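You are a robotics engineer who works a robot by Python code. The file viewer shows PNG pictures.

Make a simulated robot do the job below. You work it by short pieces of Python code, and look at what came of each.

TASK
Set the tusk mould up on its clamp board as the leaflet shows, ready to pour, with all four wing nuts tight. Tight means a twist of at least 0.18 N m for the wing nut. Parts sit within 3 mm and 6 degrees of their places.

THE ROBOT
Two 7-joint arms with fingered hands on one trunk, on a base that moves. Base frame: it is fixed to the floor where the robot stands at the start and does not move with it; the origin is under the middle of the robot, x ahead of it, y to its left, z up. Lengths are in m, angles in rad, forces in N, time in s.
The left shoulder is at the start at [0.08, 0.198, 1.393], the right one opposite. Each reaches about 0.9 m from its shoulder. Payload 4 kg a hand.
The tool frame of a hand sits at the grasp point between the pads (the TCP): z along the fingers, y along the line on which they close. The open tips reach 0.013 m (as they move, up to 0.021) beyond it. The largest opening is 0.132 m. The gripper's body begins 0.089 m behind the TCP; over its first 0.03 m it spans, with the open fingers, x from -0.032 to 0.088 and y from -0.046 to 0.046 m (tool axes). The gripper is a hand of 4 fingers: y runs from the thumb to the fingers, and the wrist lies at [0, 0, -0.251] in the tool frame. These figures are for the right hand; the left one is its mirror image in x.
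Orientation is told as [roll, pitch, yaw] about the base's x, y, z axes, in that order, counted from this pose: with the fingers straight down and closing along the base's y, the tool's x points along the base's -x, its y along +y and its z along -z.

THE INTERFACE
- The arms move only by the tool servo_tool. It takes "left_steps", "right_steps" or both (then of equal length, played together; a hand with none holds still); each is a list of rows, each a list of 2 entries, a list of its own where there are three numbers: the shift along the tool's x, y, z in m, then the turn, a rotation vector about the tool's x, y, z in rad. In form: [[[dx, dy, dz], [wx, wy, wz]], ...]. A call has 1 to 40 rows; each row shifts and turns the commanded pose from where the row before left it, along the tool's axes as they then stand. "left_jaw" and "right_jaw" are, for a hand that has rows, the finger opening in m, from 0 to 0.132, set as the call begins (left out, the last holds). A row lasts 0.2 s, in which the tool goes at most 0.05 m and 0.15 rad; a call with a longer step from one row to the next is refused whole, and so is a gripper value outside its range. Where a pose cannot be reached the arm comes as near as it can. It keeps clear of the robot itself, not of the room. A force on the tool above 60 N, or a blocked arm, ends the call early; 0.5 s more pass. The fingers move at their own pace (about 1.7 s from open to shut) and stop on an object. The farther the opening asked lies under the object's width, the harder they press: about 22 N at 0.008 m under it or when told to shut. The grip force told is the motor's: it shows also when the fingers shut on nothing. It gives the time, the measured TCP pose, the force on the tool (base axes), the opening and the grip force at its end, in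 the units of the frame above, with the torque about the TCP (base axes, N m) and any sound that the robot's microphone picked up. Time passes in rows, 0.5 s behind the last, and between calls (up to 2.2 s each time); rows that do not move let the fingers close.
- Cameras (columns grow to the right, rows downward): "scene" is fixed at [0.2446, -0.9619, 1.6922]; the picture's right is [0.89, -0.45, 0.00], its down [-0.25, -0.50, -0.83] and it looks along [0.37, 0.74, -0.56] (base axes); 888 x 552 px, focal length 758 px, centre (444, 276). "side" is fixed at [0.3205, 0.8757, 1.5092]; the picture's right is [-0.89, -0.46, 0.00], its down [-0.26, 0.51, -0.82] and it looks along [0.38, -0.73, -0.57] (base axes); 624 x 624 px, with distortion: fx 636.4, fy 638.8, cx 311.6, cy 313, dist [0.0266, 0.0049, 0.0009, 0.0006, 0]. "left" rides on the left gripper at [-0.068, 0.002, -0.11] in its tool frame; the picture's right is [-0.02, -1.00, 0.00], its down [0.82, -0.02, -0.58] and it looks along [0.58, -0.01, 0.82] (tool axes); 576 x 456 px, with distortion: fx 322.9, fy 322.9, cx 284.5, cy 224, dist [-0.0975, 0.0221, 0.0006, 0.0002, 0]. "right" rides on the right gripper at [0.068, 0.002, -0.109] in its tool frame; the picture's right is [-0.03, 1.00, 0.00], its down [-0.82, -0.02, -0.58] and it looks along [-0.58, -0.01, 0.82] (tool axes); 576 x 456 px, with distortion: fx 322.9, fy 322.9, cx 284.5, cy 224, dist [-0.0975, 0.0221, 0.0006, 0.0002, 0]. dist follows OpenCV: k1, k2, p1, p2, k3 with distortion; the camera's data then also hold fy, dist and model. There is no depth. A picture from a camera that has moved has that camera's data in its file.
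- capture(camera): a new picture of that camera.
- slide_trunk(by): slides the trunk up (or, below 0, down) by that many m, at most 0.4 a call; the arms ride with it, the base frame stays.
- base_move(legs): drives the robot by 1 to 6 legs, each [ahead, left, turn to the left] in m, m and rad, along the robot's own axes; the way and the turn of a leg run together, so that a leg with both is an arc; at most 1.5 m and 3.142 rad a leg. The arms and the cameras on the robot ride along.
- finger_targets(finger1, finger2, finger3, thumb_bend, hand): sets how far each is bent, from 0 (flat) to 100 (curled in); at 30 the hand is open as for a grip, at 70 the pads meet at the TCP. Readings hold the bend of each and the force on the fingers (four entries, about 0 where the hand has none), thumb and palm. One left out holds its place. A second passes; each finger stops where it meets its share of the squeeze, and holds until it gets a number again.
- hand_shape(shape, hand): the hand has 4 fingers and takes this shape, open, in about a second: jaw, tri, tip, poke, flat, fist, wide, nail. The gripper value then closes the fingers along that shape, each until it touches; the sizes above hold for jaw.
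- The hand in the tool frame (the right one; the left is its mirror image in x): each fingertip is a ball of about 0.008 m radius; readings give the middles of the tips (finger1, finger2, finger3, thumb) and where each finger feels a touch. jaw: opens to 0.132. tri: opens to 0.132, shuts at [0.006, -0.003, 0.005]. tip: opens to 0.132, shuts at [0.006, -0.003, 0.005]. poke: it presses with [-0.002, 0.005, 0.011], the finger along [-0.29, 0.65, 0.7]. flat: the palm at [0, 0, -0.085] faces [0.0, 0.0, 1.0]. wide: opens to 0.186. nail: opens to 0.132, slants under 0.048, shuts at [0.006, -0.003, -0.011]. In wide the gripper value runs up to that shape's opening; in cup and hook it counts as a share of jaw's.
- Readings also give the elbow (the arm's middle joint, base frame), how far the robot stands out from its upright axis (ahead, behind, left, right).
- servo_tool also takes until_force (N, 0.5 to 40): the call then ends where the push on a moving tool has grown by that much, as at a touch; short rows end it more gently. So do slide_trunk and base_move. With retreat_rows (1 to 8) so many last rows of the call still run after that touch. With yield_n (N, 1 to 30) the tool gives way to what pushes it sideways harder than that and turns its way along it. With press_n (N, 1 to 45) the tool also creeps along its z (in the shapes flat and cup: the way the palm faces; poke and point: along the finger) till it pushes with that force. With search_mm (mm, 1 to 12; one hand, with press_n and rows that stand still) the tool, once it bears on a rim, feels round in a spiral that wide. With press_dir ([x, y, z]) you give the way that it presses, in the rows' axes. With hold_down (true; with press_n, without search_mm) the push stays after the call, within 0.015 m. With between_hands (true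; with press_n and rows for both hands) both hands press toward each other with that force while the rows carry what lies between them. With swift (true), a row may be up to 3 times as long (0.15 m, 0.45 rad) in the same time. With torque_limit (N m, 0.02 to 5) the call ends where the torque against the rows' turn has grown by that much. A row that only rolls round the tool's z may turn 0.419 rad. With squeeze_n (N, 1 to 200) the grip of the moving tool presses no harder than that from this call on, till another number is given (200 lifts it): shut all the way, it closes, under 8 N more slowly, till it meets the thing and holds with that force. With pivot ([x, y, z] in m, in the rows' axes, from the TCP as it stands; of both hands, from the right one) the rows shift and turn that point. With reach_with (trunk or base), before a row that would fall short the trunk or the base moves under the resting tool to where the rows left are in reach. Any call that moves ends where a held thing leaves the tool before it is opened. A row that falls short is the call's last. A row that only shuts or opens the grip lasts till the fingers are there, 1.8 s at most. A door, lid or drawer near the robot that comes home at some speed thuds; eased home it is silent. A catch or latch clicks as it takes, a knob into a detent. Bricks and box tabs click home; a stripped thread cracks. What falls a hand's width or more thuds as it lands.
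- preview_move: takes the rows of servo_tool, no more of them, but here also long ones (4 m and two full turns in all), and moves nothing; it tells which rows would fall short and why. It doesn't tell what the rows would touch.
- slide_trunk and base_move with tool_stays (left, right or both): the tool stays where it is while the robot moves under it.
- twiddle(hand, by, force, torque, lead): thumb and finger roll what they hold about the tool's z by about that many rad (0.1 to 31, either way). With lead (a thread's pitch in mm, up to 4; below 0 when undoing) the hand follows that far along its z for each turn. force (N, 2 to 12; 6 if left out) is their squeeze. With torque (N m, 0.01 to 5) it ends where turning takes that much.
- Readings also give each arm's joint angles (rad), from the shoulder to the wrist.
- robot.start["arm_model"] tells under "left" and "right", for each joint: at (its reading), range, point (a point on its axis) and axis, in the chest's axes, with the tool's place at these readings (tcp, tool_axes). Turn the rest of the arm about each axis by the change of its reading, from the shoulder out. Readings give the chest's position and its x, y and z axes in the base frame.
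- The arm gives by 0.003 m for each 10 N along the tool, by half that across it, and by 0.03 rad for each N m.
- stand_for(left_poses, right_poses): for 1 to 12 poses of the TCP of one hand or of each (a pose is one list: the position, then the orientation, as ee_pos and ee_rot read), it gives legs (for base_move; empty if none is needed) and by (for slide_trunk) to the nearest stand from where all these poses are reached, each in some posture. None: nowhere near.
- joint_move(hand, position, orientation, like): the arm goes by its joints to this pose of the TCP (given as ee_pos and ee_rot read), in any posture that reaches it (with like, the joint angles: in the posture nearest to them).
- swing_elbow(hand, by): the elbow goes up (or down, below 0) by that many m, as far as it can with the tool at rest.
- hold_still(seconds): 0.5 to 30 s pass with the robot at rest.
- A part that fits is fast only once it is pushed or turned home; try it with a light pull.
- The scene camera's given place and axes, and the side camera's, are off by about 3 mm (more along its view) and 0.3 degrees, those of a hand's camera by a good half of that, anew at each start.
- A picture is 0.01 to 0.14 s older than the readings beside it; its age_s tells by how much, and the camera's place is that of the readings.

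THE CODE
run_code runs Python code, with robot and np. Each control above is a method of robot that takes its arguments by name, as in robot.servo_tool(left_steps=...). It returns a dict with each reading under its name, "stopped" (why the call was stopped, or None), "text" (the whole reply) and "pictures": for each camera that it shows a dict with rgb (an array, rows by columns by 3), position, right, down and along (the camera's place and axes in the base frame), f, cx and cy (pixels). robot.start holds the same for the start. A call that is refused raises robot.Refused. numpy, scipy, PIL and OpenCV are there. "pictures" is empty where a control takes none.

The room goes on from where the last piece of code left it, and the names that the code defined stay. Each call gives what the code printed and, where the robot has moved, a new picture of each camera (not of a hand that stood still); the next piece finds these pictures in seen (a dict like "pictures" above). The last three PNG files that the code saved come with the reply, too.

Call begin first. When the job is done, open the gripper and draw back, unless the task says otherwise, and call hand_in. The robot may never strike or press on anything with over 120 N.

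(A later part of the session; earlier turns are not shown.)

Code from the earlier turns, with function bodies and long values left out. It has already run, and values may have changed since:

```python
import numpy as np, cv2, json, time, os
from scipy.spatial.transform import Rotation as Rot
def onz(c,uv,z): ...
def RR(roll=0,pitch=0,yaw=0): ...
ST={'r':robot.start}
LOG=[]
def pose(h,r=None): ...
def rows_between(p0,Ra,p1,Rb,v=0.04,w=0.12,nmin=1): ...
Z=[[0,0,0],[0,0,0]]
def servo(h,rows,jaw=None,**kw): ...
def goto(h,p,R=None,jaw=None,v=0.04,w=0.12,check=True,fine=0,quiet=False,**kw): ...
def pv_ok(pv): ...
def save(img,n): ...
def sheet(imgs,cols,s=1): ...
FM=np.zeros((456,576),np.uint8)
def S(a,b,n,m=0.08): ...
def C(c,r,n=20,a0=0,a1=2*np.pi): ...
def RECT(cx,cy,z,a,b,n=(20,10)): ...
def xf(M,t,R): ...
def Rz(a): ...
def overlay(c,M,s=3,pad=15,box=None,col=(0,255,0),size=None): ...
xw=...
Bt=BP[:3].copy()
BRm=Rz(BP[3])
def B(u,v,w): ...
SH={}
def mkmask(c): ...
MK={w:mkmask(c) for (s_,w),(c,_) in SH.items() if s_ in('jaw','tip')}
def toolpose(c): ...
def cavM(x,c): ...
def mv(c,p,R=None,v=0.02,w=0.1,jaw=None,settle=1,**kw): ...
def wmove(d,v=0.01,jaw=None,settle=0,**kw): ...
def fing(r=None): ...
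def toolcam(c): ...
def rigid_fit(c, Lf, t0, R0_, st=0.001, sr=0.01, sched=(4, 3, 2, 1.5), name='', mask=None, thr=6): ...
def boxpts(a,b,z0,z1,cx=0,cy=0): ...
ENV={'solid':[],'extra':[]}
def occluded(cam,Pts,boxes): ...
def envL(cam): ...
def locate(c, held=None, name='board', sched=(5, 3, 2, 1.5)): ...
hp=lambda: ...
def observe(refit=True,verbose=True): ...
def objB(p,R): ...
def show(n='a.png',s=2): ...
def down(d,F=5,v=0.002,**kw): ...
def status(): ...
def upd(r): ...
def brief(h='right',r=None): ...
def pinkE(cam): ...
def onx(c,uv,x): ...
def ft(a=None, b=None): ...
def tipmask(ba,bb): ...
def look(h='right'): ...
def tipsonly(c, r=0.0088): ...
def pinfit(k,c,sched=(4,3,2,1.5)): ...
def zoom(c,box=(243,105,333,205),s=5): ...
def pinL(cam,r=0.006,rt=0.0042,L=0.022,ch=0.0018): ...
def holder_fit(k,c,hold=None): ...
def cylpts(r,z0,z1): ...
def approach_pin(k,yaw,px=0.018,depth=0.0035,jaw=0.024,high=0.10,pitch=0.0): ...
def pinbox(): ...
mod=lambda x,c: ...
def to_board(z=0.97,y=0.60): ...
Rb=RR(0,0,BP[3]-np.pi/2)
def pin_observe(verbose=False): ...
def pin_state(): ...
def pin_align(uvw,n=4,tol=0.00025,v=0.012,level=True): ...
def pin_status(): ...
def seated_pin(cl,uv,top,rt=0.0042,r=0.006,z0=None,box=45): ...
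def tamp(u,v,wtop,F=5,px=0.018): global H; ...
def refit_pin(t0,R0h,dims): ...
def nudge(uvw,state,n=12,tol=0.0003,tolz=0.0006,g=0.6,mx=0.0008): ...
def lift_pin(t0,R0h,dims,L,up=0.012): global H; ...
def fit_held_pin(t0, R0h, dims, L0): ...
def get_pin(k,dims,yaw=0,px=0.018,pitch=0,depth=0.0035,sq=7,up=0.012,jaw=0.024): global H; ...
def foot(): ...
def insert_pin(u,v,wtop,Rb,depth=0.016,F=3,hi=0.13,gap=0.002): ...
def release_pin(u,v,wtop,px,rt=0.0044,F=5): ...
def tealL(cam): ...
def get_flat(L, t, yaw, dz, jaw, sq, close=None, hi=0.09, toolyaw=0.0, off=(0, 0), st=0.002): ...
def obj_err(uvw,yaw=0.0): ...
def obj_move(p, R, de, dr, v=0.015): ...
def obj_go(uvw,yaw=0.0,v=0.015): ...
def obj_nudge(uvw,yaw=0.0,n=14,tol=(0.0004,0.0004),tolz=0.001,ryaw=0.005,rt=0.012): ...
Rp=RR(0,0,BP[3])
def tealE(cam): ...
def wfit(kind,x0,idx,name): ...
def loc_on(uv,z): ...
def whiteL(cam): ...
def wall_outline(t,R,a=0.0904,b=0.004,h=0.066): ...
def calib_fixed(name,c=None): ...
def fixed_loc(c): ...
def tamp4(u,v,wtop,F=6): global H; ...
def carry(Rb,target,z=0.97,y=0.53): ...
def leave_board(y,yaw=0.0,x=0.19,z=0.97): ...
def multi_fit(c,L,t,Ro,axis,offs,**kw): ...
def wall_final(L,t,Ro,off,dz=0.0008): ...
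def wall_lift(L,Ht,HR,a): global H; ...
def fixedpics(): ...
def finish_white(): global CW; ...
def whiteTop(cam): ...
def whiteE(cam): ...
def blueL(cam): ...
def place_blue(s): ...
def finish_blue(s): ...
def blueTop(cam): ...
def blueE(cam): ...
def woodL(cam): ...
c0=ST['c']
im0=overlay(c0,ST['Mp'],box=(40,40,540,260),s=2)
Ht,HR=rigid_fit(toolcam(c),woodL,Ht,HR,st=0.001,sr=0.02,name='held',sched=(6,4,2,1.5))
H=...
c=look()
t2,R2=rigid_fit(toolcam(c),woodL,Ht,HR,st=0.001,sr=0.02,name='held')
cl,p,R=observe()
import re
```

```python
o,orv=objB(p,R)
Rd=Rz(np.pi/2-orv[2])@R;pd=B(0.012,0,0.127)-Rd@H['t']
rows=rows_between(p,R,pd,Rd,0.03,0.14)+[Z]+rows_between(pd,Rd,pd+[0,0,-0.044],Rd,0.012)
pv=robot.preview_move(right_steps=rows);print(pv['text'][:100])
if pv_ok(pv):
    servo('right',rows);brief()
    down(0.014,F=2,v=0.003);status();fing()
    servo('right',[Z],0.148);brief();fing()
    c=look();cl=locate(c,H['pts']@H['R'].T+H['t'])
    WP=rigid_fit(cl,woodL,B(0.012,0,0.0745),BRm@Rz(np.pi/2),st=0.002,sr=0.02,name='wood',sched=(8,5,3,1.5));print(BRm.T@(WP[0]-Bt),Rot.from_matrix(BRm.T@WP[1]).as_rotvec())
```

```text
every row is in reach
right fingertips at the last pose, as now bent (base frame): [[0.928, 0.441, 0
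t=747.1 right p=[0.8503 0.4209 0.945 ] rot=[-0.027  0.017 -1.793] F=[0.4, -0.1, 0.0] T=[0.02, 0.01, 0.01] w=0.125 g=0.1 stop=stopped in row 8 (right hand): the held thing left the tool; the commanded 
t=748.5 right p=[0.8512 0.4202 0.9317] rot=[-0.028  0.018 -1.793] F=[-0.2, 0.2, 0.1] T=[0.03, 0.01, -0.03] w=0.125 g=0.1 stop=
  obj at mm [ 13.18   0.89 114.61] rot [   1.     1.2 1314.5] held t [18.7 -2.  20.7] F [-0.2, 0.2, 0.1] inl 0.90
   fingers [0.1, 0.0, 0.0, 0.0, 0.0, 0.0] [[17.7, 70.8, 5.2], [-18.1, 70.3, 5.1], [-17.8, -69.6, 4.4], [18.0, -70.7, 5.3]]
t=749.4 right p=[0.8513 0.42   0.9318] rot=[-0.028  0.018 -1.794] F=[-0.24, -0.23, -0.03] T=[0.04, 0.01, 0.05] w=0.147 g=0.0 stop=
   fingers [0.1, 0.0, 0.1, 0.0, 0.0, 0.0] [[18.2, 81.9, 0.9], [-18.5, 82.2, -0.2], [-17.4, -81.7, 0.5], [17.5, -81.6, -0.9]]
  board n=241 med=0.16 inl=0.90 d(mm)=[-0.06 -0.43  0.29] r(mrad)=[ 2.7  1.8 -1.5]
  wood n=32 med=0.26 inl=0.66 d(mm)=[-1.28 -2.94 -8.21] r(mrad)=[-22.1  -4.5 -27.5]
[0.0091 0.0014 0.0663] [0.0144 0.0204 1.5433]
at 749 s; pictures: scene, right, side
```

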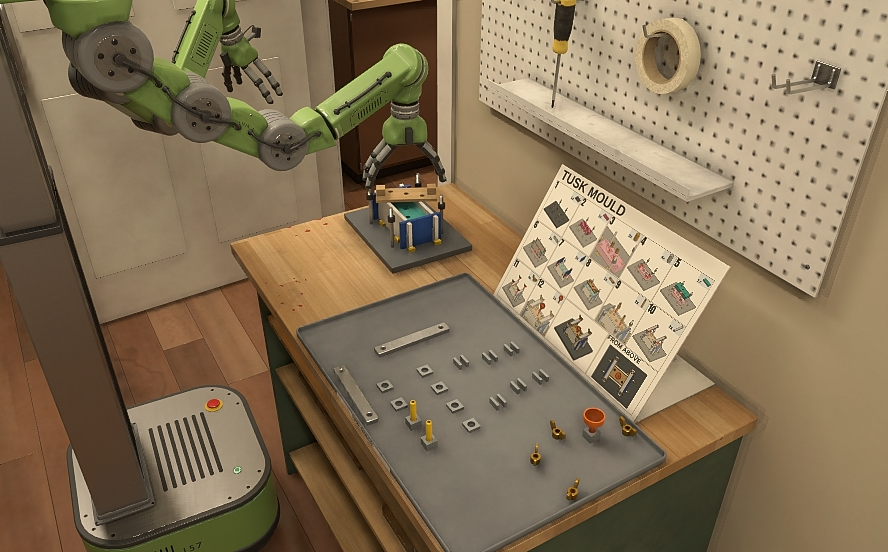

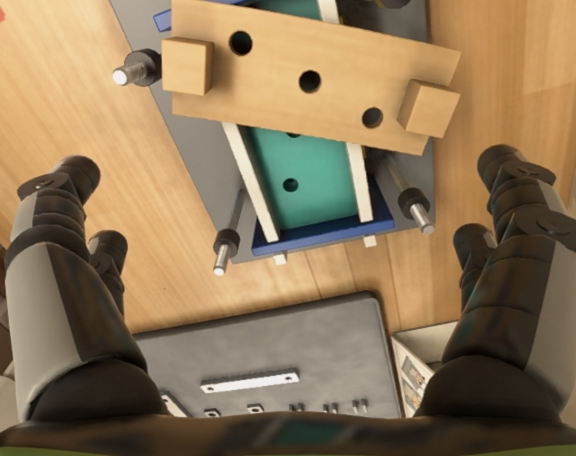

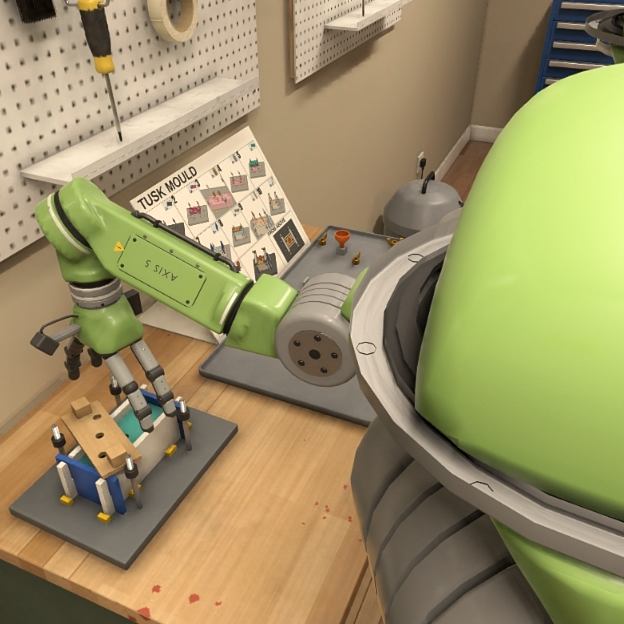

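```python
H={}
cl=locate(look(),name='board')
q=onz(cl,[(241,43),(310,82),(372,118)],Bt[2]+0.0745);print((q-Bt)@BRm*1e3)
d=q[0]-q[2];yw=np.arctan2(d[1],d[0])-np.arctan2(-0.012,0.036)
WP=rigid_fit(cl,woodL,q[1],Rz(yw),st=0.002,sr=0.02,name='wood',sched=(5,3,1.5));print(BRm.T@(WP[0]-Bt),Rot.from_matrix(BRm.T@WP[1]).as_rotvec())
p,R=pose('right');goto('right',[p[0],p[1],0.985],R,v=0.02,quiet=True)
upd(robot.hand_shape(shape='jaw',hand='right'))
goto('right',[0.85,0.42,0.985],RR(0,0,-0.3),jaw=0.032,quiet=True)
wyaw=np.arctan2(WP[1][1,0],WP[1][0,0]);print(wyaw)
goto('right',WP[0]+WP[1]@[-0.058,-0.018,0.10],RR(0,0,wyaw-np.pi/2));servo('right',[Z]);print(ST['r']['right_joint angles'],ST['r']['chest position'])
c=look();WP=rigid_fit(c,woodL,*WP,st=0.002,sr=0.01,name='wood');save(overlay(c,ST['M'],box=(150,0,550,260),s=2.5),'a.png')
```

```text
board n=396 med=0.19 inl=0.87 d(mm)=[-0.05 -0.42  0.28] r(mrad)=[ 2.7  1.  -0.7]
[[ 54.0496  10.865   74.5   ]
 [ 27.7981 -16.4693  74.5   ]
 [  1.853  -43.8397  74.5   ]]
  wood n=175 med=0.17 inl=0.96 d(mm)=[-0.15  0.26 -0.35] r(mrad)=[-4.8 -1.3  6.5]
[ 0.0281 -0.0163  0.0742] [0.0017 0.005  1.1371]
2.73679378407083
t=758.4 right p=[0.9309 0.4509 0.9709] rot=[-0.001 -0.003  1.166] F=[0.4, 0.8, -0.5] T=[0.01, -0.01, -0.02] w=0.0309 g=0.1 stop=
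[-0.19, 1.14, 0.136, 0.379, 2.47, 2.023, -0.079] [0.2311, 0.5298, 1.3176]
  wood n=179 med=0.17 inl=0.92 d(mm)=[-0.76  0.29 -0.23] r(mrad)=[ 8.6  3.2 -1.5]
at 759 s; pictures: scene, right, side, a.png
```

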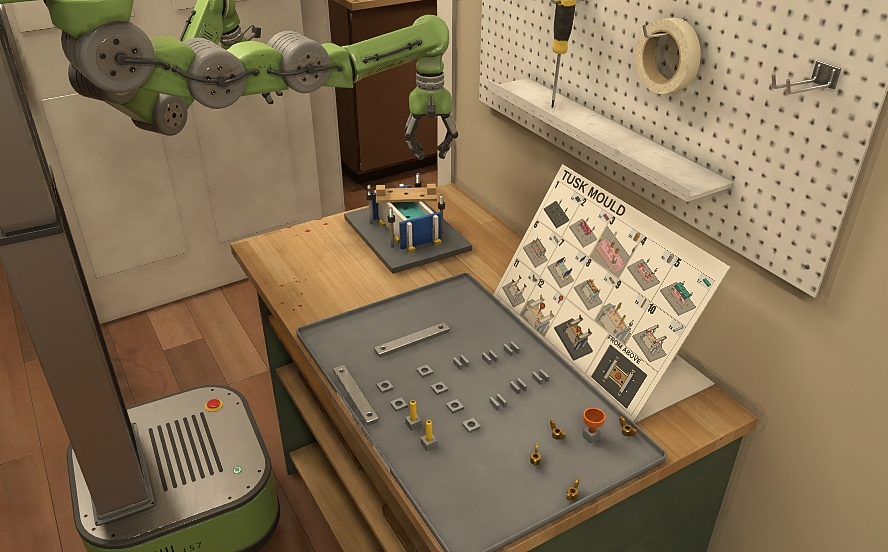

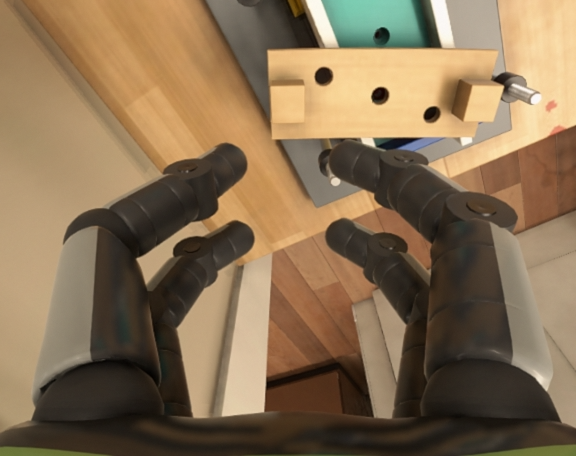

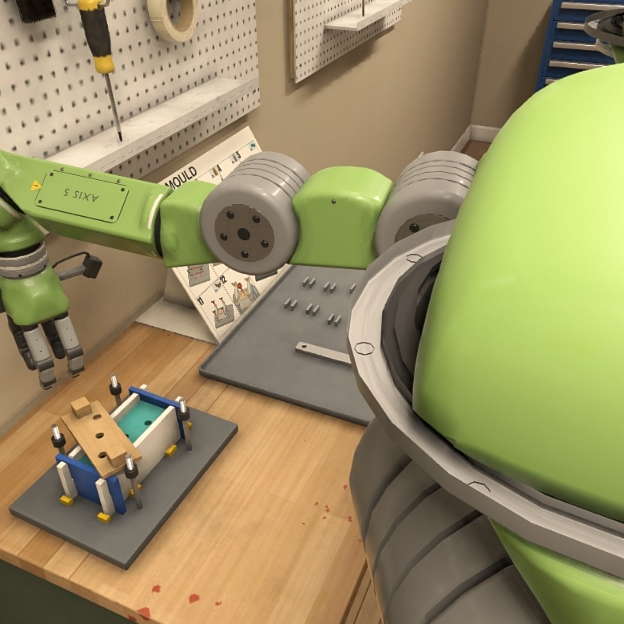

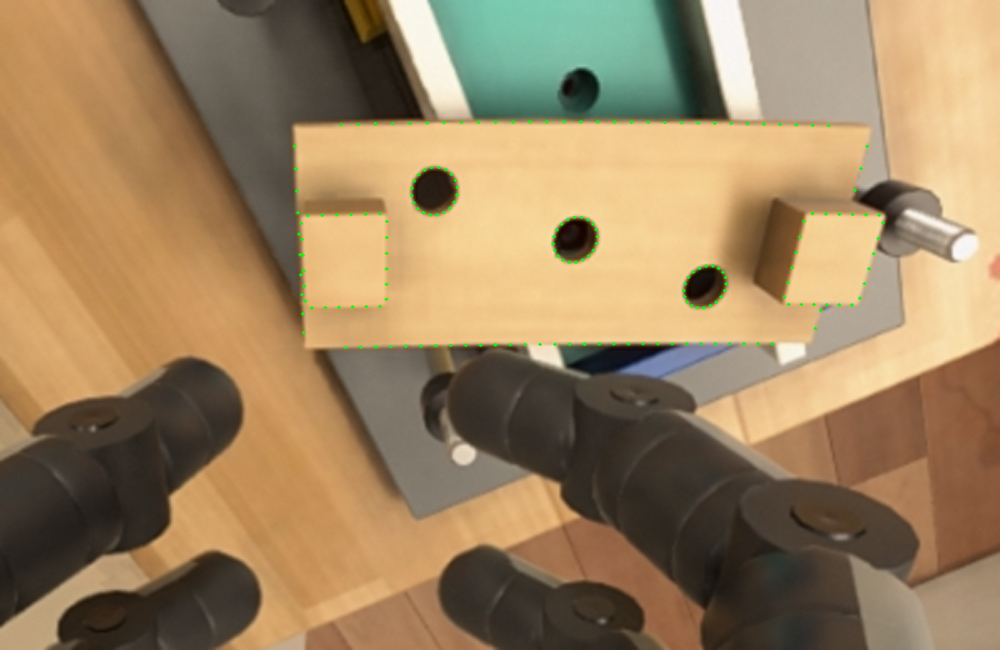

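```python
r=upd(robot.slide_trunk(by=-0.04,tool_stays='right'));print(r['chest position'])
t=WP[0].copy();t[2]=Bt[2]+0.0743
def get_flat(L,t,yaw,dz,jaw,sq,close=None,hi=0.09,toolyaw=0.0,off=(0,0),st=0.002,stz=0.0007):
    Ro=Rz(yaw);t=np.array(t,float)
    tp=lambda h:t+Ro@[off[0],off[1],h]
    Rt=lambda:RR(0,0,np.arctan2(Ro[1,0],Ro[0,0])+toolyaw)
    goto('right',tp(max(hi,0.94-t[2])),Rt(),jaw=jaw,quiet=True)
    goto('right',tp(dz+0.055),Rt(),v=0.02,quiet=True);servo('right',[Z])
    kw=dict(st=np.array([st,st,stz]),sr=np.array([0,0,0.02]))
    c=look();t,Ro=rigid_fit(c,L,t,Ro,name='part',sched=(6,4,2,1.5),**kw)
    mv(c,tp(dz+0.025),Rt(),v=0.012)
    c=look();t,Ro=rigid_fit(c,L,t,Ro,name='part',**kw)
    r=mv(c,tp(dz),Rt(),v=0.005,until_force=3);servo('right',[Z]);brief()
    if r['stopped']: print('STOPPED on the way down')
    for i in range(4):
        c=look();t,Ro=rigid_fit(c,L,t,Ro,**kw);p,R=toolpose(c);e=tp(dz)-p
        if np.abs(e).max()<0.0007 or i==3 or r['stopped']: break
        servo('right',[[(R.T@e*0.7).tolist(),[0,0,0]],Z])
    ST['c']=c;ST['Mp']=ST['M'];Ht,HR=R.T@(t-p),R.T@Ro
    print('  part in tool',np.round(Ht*1e3,1),'inl %.2f'%ST['fit']['inl'])
    if close is not None and not r['stopped']:
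        servo('right',[Z],close,squeeze_n=sq);servo('right',[Z,Z]);brief();fing()
    return Ht,HR
Ht,HR=get_flat(woodL,t,wyaw,0.0179+0.0002,0.03,14,close=0.004,toolyaw=-np.pi/2,off=(-0.0581,0.018),hi=0.1)
print(ST['r'].get('right_touch'))
wmove([0,0,0.008],v=0.002,settle=2);brief();fing()
c=look();t2,R2=rigid_fit(toolcam(c),woodL,Ht,HR,st=0.002,sr=0.04,name='held',sched=(8,5,3,1.5));print(t2*1e3,R2[:,2])
save(overlay(toolcam(c),ST['M'],box=(200,100,576,340),s=2.5),'a.png')
```

```text
[0.2317, 0.5294, 1.2805]
  part n=103 med=0.18 inl=0.89 d(mm)=[ 0.67 -0.71 -0.26] r(mrad)=[ 0.   0.  -0.1]
  part n=84 med=0.16 inl=0.83 d(mm)=[-0.33  1.06 -0.31] r(mrad)=[0.  0.  0.4]
t=764.8 right p=[0.9159 0.4163 0.8908] rot=[-0.003  0.005  1.163] F=[-0.12, 0.26, -0.05] T=[0.0, 0.01, 0.04] w=0.0295 g=0.0 stop=
  part in tool [-17.8  58.   18.1] inl 0.71
t=771.3 right p=[0.9161 0.4151 0.8885] rot=[-0.003  0.005  1.163] F=[0.01, -0.03, -0.36] T=[-0.03, 0.01, 0.01] w=0.0114 g=14.0 stop=
   fingers [0.0, 12.7, 12.6, 0.0, 0.1, 0.0] [[17.5, 4.0, 1.5], [-17.8, 14.9, 4.9], [-18.2, -14.8, 4.3], [18.7, -5.6, 1.8]]
[None, [-0.0183, 0.0098, 0.0042], [-0.0189, -0.0094, 0.0056], None]
t=772.6 right p=[0.9149 0.4165 0.897 ] rot=[-0.005  0.005  1.163] F=[-0.26, 0.22, -0.87] T=[-0.01, -0.01, 0.0] w=0.0114 g=13.6 stop=
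   fingers [0.1, 12.8, 12.7, 0.0, 0.1, 0.1] [[17.5, 4.0, 1.5], [-17.8, 14.9, 4.9], [-18.2, -14.8, 4.3], [18.7, -5.6, 1.8]]
  held n=46 med=0.10 inl=0.98 d(mm)=[-0.6   0.17  0.84] r(mrad)=[19.6 -5.4 -1.5]
[-18.4408  58.2164  18.9147] [ 0.0099  0.0161 -0.9998]
at 773 s; pictures: scene, right, left, side, a.png
```

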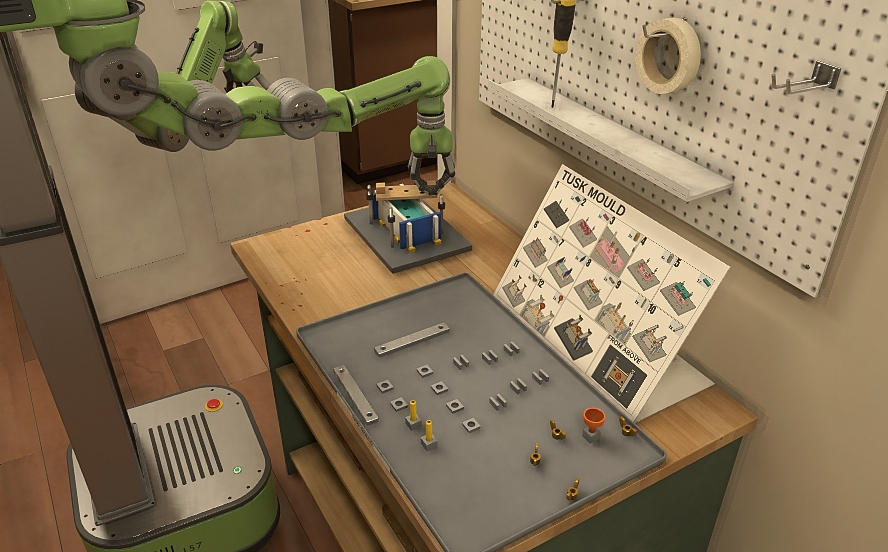

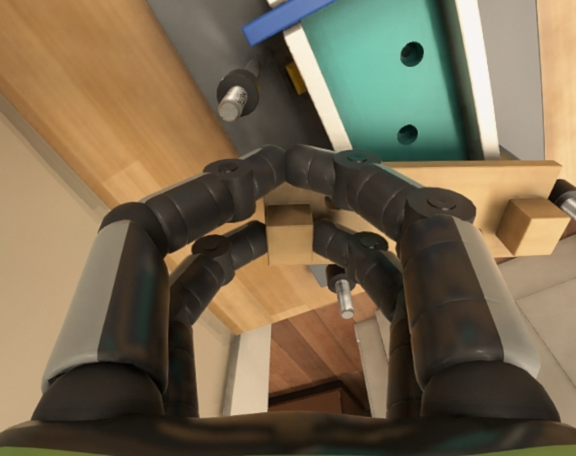

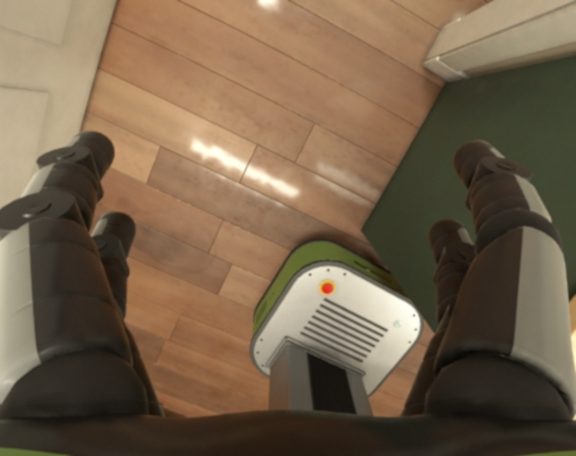

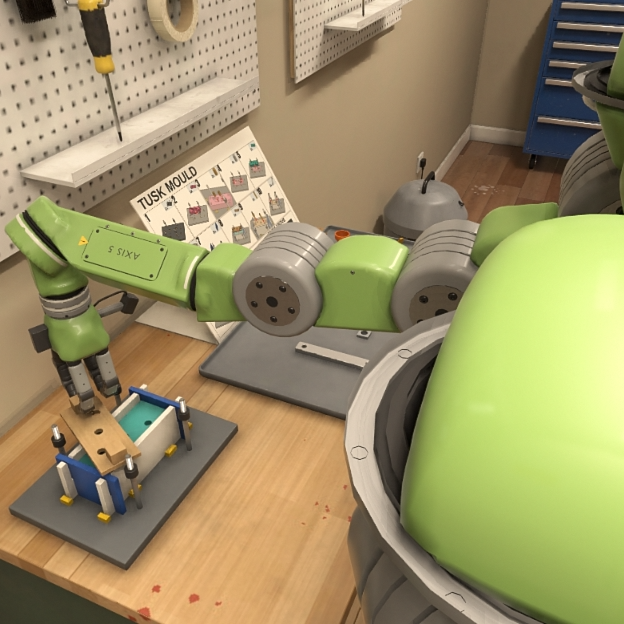

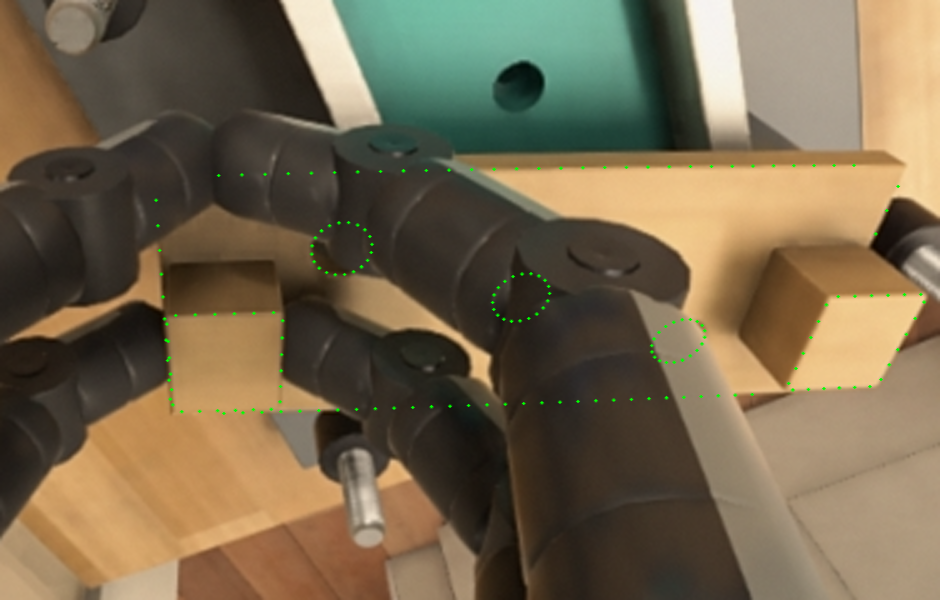

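```python
m=c['mask'].copy();m[200:268,266:314]=0
def woodL2(cam):
    M=np.vstack([woodL(cam)]+[S((i*0.0581-0.0097,0.0107*np.sign(cam[1]),0),(i*0.0581+0.0097,0.0107*np.sign(cam[1]),0),6) for i in(-1,1)]+[S((-0.0695,0.0275*np.sign(cam[1]),-0.008),(0.0695,0.0275*np.sign(cam[1]),-0.008),30)])
    return M
H={'t':t2,'R':R2,'L':woodL2,'pts':np.vstack([boxpts(0.0697,0.0277,-0.008,0),boxpts(0.068,0.011,0,0.018)]),'st':np.array([.0005,.0005,.0005]),'sr':np.array([0.01,0.005,0.01]),'mask':m}
wmove(WP[1]@np.array([-0.003,0,0.004]),v=0.002);wmove([0,0,0.045],v=0.008,settle=1)
cl,p,R=observe();o,orv=objB(p,R);print(o,orv,H['t']*1e3,H['R'][:,2])
if abs(orv[2]-1.137)<0.1 and o[2]>0.12:
    Rd=BRm@H['R'].T;goto('right',B(0,0,0.128)-Rd@H['t'],Rd,v=0.015,w=0.08);servo('right',[Z])
    cl,p,R=observe();o,orv=objB(p,R);print(o,orv,H['t']*1e3,H['R'][:,2])
def side_fit(L,t,R,name='side',**kw):
    a,b=fixedpics();b=fixed_loc(b) if kw.pop('reloc',False) else b
    t2,R2=rigid_fit(b,L,t,R,name=name,st=0.001,sr=0.01,sched=(3,2,1.5),**kw);return b,t2,R2
a,b=fixedpics();M=xf(woodL2((R@H['R']).T@(b['position']-p-R@H['t'])),p+R@H['t'],R@H['R'])
show(s=1.5);save(overlay(b,M,size=600),'b.png')
```

```text
held n=96 med=0.33 inl=0.69 d(mm)=[-0.71  0.21  0.41] r(mrad)=[ -4.5 -20.   -6.5]
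  board n=228 med=0.20 inl=0.87 d(mm)=[-0.71 -0.14  0.37] r(mrad)=[-1.1  2.5  0.6]
[ 0.028  -0.0183  0.1295] [-0.0347  0.0011  1.1412] [-19.1517  58.4226  19.3289] [ 0.0299  0.0115 -0.9995]
t=781.6 right p=[0.8377 0.3682 0.9437] rot=[0.014 0.031 0.024] F=[0.4, -0.2, -0.6] T=[-0.06, -0.02, -0.01] w=0.0114 g=14.2 stop=
  held n=99 med=0.23 inl=0.71 d(mm)=[ 0.37 -0.38 -0.52] r(mrad)=[ 7.3 -1.7  4.1]
  board n=274 med=0.17 inl=0.88 d(mm)=[-0.39  0.75 -0.53] r(mrad)=[-0.3  2.1  0.3]
[-0.0009 -0.0005  0.128 ] [-0.0025  0.0044 -0.0021] [-18.777   58.0421  18.8125] [ 0.0316  0.019  -0.9993]
at 783 s; pictures: scene, right, side, a.png, b.png
```

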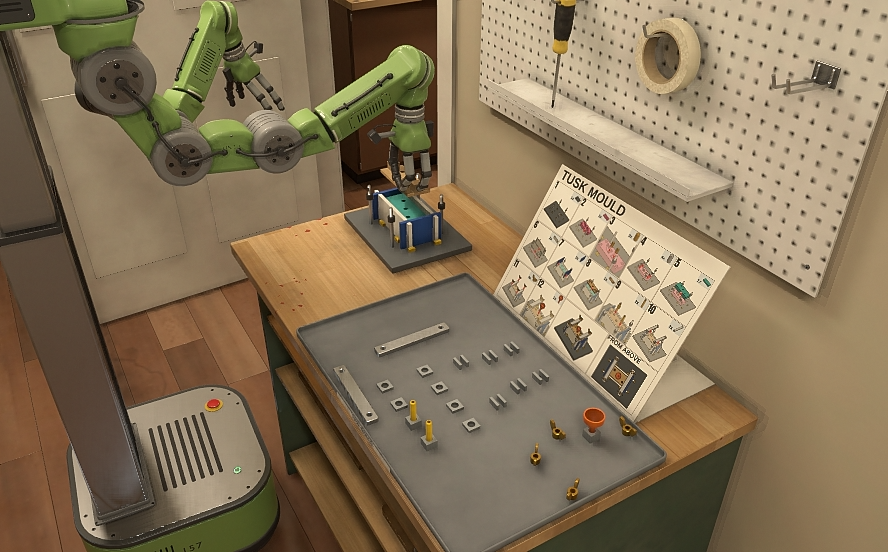

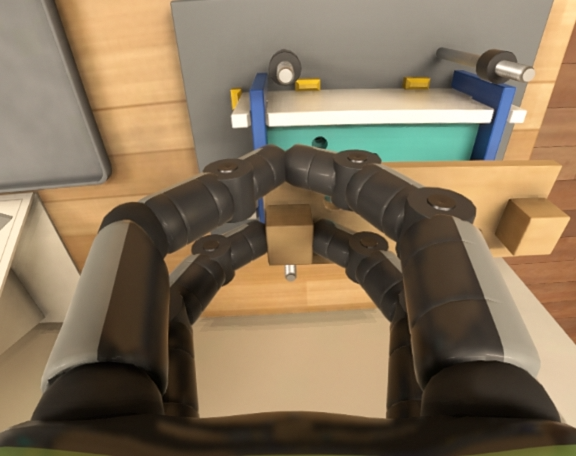

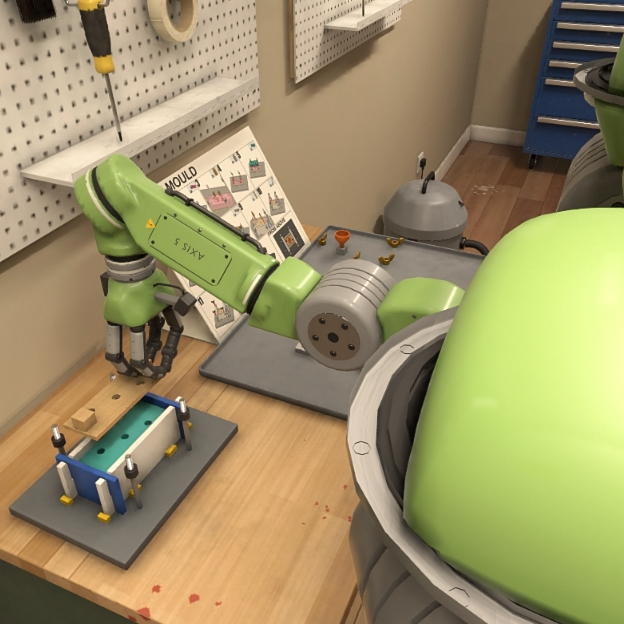

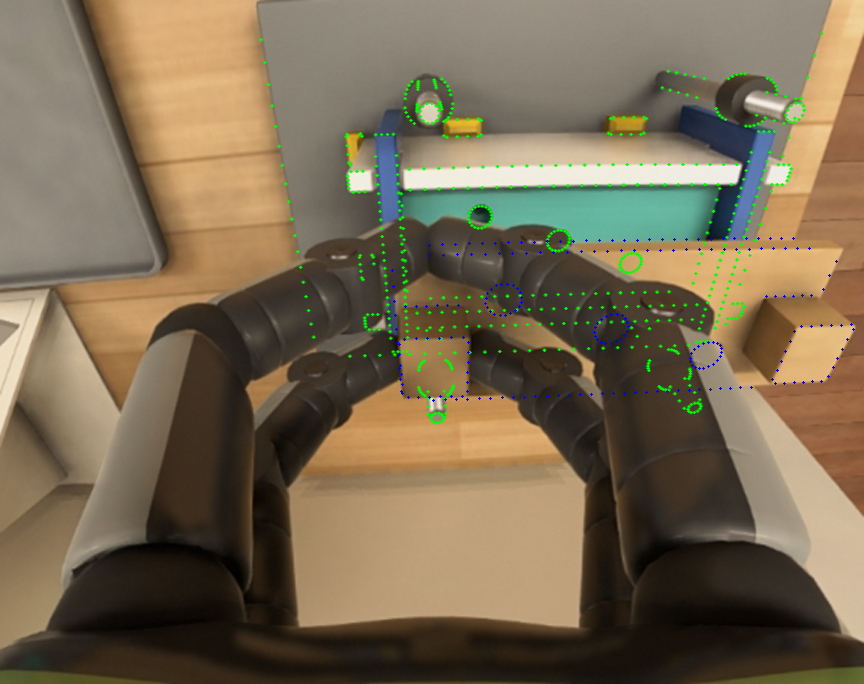

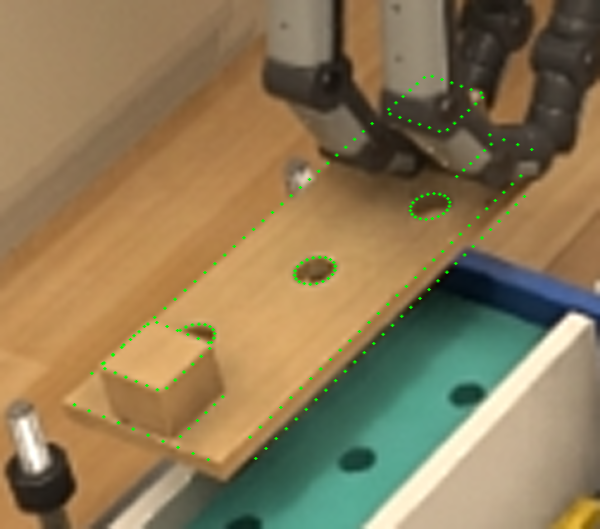

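```python
def woodL2(cam):
    return np.vstack([woodL(cam)]+[S((i*0.0581-0.0097,0.0107*np.sign(cam[1]),0),(i*0.0581+0.0097,0.0107*np.sign(cam[1]),0),6) for i in(-1,1)]+[S((-0.0695,0.0275*np.sign(cam[1]),-0.006),(0.0695,0.0275*np.sign(cam[1]),-0.006),30)])
H['L']=woodL2;H['t'],H['R']=t2,R2
cl,p,R=observe();print(objB(p,R),H['t']*1e3,H['R'][:,2]);H['sr']=np.array([0.005,0.002,0.005])
obj_go([0,0,0.10],v=0.01);obj_go([0,0,0.079],v=0.007)
ok=obj_nudge([0.0002,0,0.078],tol=(0.0004,0.0004),ryaw=0.004,rt=0.012)
cl,p,R=observe();b,ts,Rs=side_fit(woodL,p+R@H['t'],R@H['R']);i1=overlay(b,ST['M'],size=600)
if ok: down(0.017,F=3,v=0.0015);o=status();fing()
save(i1,'b.png')
```

```text
held n=97 med=0.21 inl=0.77 d(mm)=[ 0.18 -0.28 -0.33] r(mrad)=[ 7.1 -3.4  0.8]
  board n=277 med=0.16 inl=0.88 d(mm)=[-0.39  0.53 -0.64] r(mrad)=[-0.2  2.1  0.2]
(array([-0.0007,  0.0001,  0.1284]), array([ 0.0159,  0.0085, -0.0049])) [-18.2625  57.9385  18.584 ] [ 0.0132  0.0232 -0.9996]
  nudge True 1 [-0.2, 0.4, 0.6, 3.8, 4.0, -1.5] [-0.2, 0.4, 0.6, 3.8, 4.0, -1.5] n 209 inl 0.83
  held n=98 med=0.20 inl=0.79 d(mm)=[ 0.05 -0.02 -0.09] r(mrad)=[ 1.4 -0.6  0.4]
  board n=210 med=0.21 inl=0.84 d(mm)=[-0.14  0.99  0.63] r(mrad)=[0.4 0.6 0.2]
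  side n=157 med=0.13 inl=0.89 d(mm)=[-0.58  1.17  0.48] r(mrad)=[9.1 6.7 4.3]
t=791.7 right p=[0.8384 0.3704 0.8787] rot=[0.022 0.014 0.033] F=[0.1, 0.1, 0.0] T=[-0.05, -0.01, 0.03] w=0.0115 g=13.6 stop=stopped in row 12 (right hand): the force on the tool changed by as much as
  obj at mm [ 1.19 -0.94 62.06] rot [1.6 7.5 7.9] held t [-19.3  58.5  20.7] F [0.1, 0.1, 0.0] inl 0.80
   fingers [0.0, 14.2, 14.4, 0.1, 0.0, 0.0] [[17.5, 4.0, 1.5], [-17.8, 14.9, 4.9], [-18.2, -14.8, 4.3], [18.7, -5.6, 1.8]]
at 792 s; pictures: scene, right, side, b.png
```

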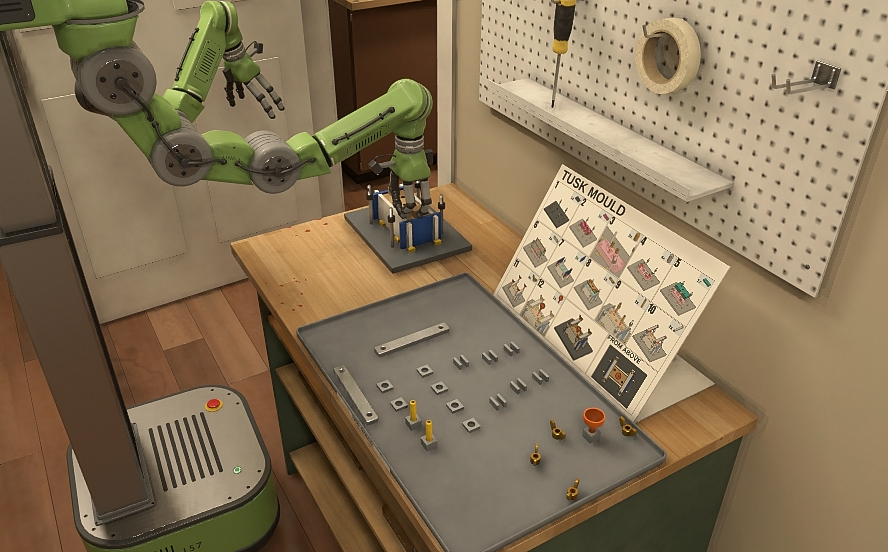

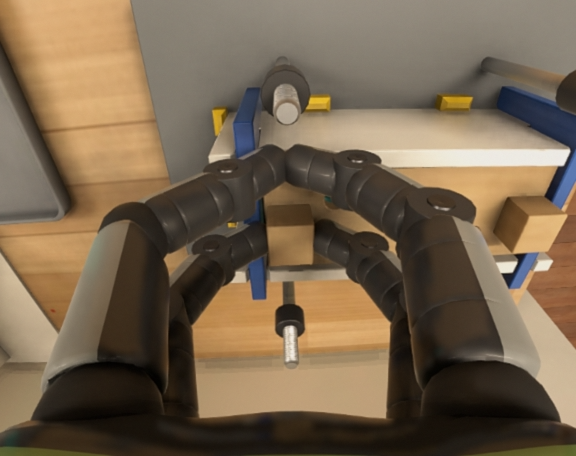

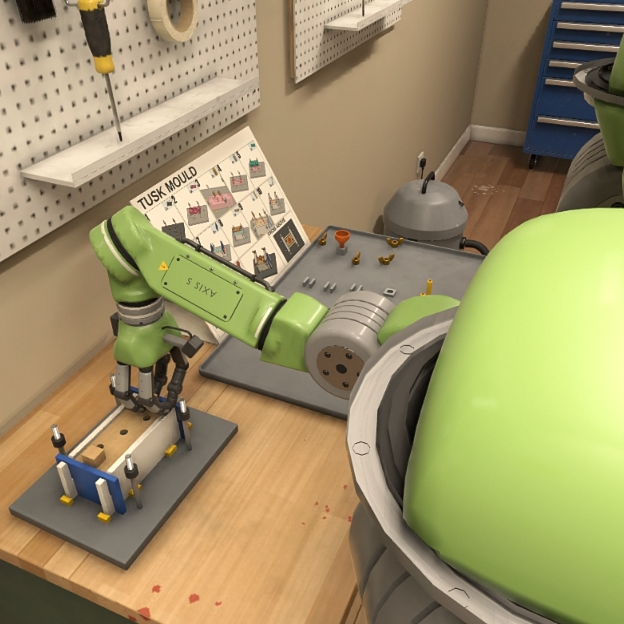

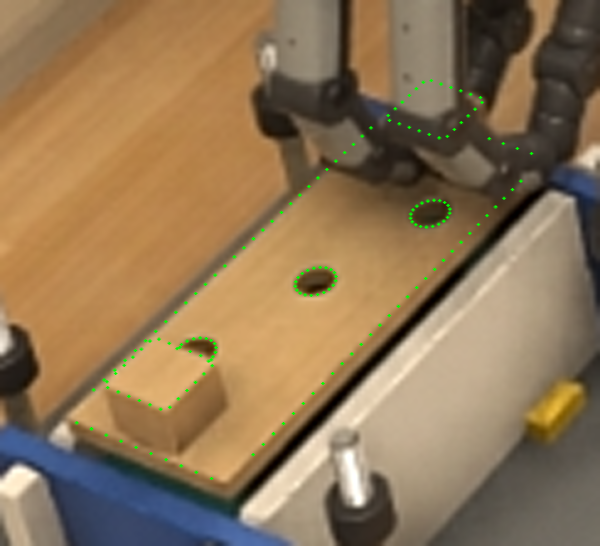

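```python
servo('right',[Z,Z],0.028);wmove([0,0,0.02],v=0.005);wmove([0,0,0.035],v=0.015);H={}
ENV['extra']=[whiteE,blueE];ENV['solid'].append(((-0.07,-0.028,0),(0.07,0.028,0.0605)))
ENV['solid']+=[((i*0.058-0.0097,-0.0107,0),(i*0.058+0.0097,0.0107,0.0785)) for i in(-1,1)]
goto('right',B(0,0.0,0.15),RR(0,0,0.03),jaw=0.132,quiet=True);servo('right',[Z]*4);CW=locate(look())
def woodV(cam):
    M=woodL(cam);return M[~occluded(cam+[0,0,0.061],M[:,:3]+[0,0,0.061],ENV['solid'][1:5]+[((-0.08,-0.05,0),(-0.0708,0.05,0.0665)),((0.0708,-0.05,0),(0.08,0.05,0.0665))])]
t,Rq=rigid_fit(CW,woodV,B(0,0,0.061),BRm,st=0.001,sr=0.01,name='wood');WO=(BRm.T@(t-Bt),BRm.T@Rq);print(WO[0]*1e3,Rot.from_matrix(WO[1]).as_rotvec()*1e3)
save(overlay(CW,ST['M'],box=(130,40,450,220),s=3.5),'a.png')
```

```text
board n=505 med=0.17 inl=0.92 d(mm)=[-0.53 -0.08 -0.14] r(mrad)=[ 0.1  0.9 -1. ]
  wood n=177 med=0.17 inl=0.97 d(mm)=[ 0.07  1.02 -0.75] r(mrad)=[-4.5  3.2  2.2]
[ 1.0158 -0.102  60.2481] [3.2843 4.4449 2.2377]
at 799 s; pictures: scene, right, side, a.png
```

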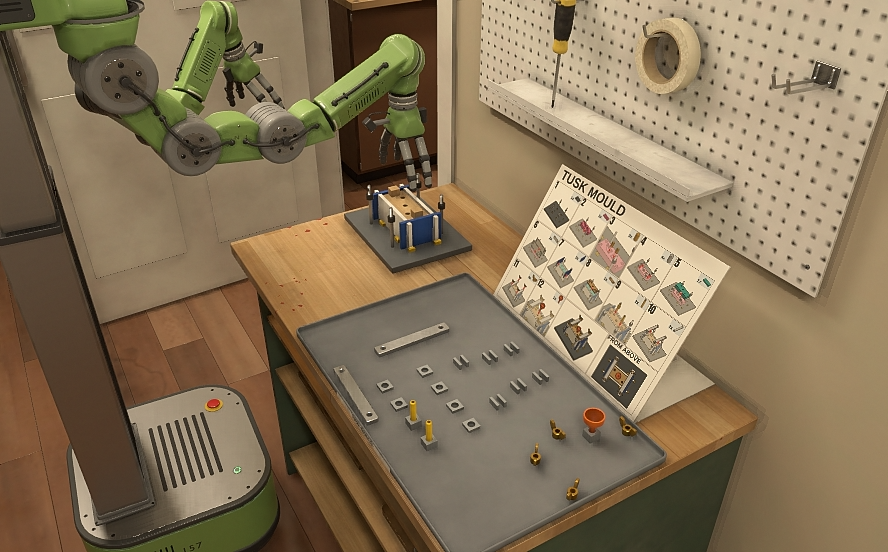

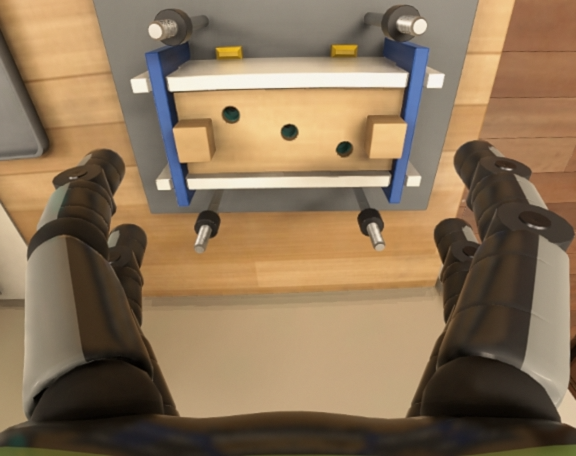

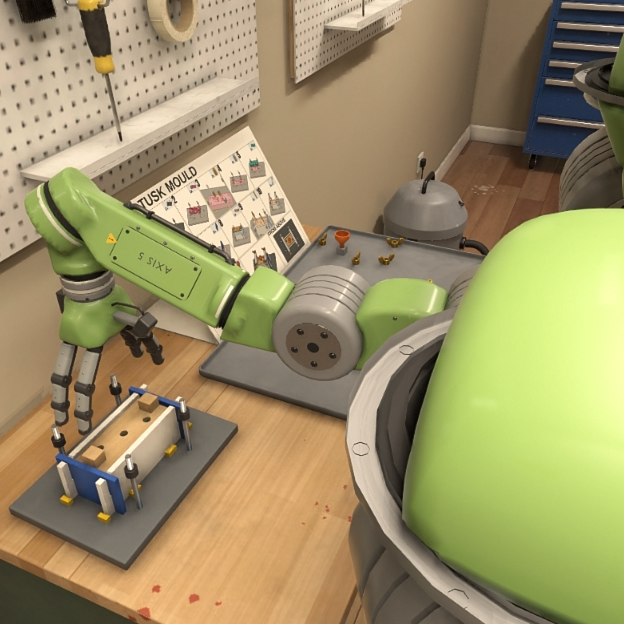

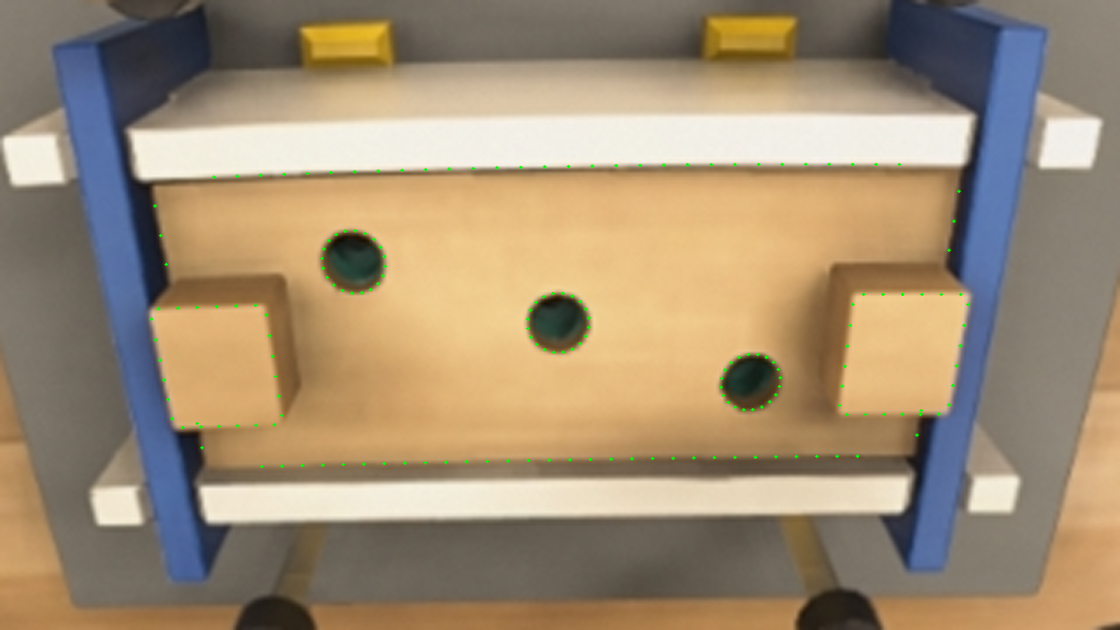

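```python
def wood_pose(c=None):
    global WO
    cl=locate(look(),name='') if c is None else c
    t,Rq=rigid_fit(cl,woodV,B(*WO[0]),BRm@WO[1],st=np.array([.001,.001,.0001]),sr=np.array([0.001,0.001,0.005]),sched=(5,3,2,1.5));WO=(BRm.T@(t-Bt),BRm.T@Rq)
    print('  wood',np.round(WO[0]*1e3,2),np.round(Rot.from_matrix(WO[1]).as_rotvec()*1e3,1),ST['fit']['n'],'inl %.2f'%ST['fit']['inl']);return cl
WO=(np.array([0.001,-0.0001,0.0604]),Rz(0.002))
servo('right',[Z],0.0,squeeze_n=7)
goto('right',B(0,0,0.15),Rp,quiet=True);goto('right',B(0,0,0.095),Rp,v=0.015,quiet=True);servo('right',[Z])
cl=wood_pose();p,R=toolpose(cl);mv((p,R),B(0,0,0.0604+0.0135+0.004),R,v=0.006)
down(0.01,F=2,v=0.0015);servo('right',[Z]*3,press_n=4);brief();wood_pose()
for i in range(8):
    e=np.array([-0.0003,-0.0003,0])-WO[0];e[2]=0
    if abs(e[0])<0.0004 and abs(e[1])<0.0005: break
    p,R=pose('right');servo('right',[[(R.T@BRm@np.clip(e,-0.0007,0.0007)).tolist(),[0,0,0]],Z],press_n=4);wood_pose()
brief();wmove([0,0,0.012],v=0.004);wmove([0,0,0.06],v=0.02)
goto('right',B(0.035,0,0.15),Rp,jaw=0.08,quiet=True);servo('right',[Z]*3);cl=wood_pose()
save(cv2.resize(cl['rgb'][0:150,210:360],None,fx=6,fy=6,interpolation=cv2.INTER_CUBIC),'a.png')
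```

```text
wood [ 1.16 -0.   59.83] [ 14.8 -13.4   6.8] 106 inl 0.73
t=811.7 right p=[0.8539 0.428  0.8715] rot=[-0.003 -0.001  1.597] F=[0.3, -0.2, 0.0] T=[0.0, -0.01, -0.01] w=0.0001 g=7.1 stop=stopped in row 3 (right hand): the force on the tool changed by as much as 
t=812.5 right p=[0.8543 0.4276 0.8713] rot=[-0.006 -0.004  1.597] F=[0.16, -0.65, 2.77] T=[0.01, 0.04, 0.0] w=0.0001 g=6.7 stop=
  wood [ 1.   -0.15 59.72] [ 14.  -13.8   6.1] 112 inl 0.70
  wood [ 1.13 -0.14 59.59] [ 13.9 -14.3   6.5] 113 inl 0.64
  wood [ 1.08 -0.16 59.64] [ 13.7 -14.    6.1] 112 inl 0.67
  wood [ 1.13 -0.12 59.61] [ 13.1 -13.5   6.2] 115 inl 0.62
  wood [ 1.12 -0.13 59.61] [ 12.3 -12.8   6.2] 113 inl 0.73
  wood [ 1.08 -0.12 59.68] [ 12.1 -12.1   6.2] 116 inl 0.69
  wood [ 1.09 -0.11 59.68] [ 11.6 -11.9   6.7] 118 inl 0.70
  wood [ 1.05 -0.07 59.78] [ 11.7 -11.2   6.7] 124 inl 0.69
  wood [ 1.09 -0.15 59.69] [ 11.8 -11.6   7.1] 125 inl 0.76
t=817.4 right p=[0.8547 0.4226 0.8711] rot=[-0.005 -0.003  1.598] F=[-0.8, 0.4, 3.5] T=[0.04, 0.06, -0.01] w=0.0001 g=6.8 stop=
  wood [ 1.24 -0.11 58.61] [  5.5 -12.7   4.8] 134 inl 0.88
at 821 s; pictures: scene, right, side, a.png
```

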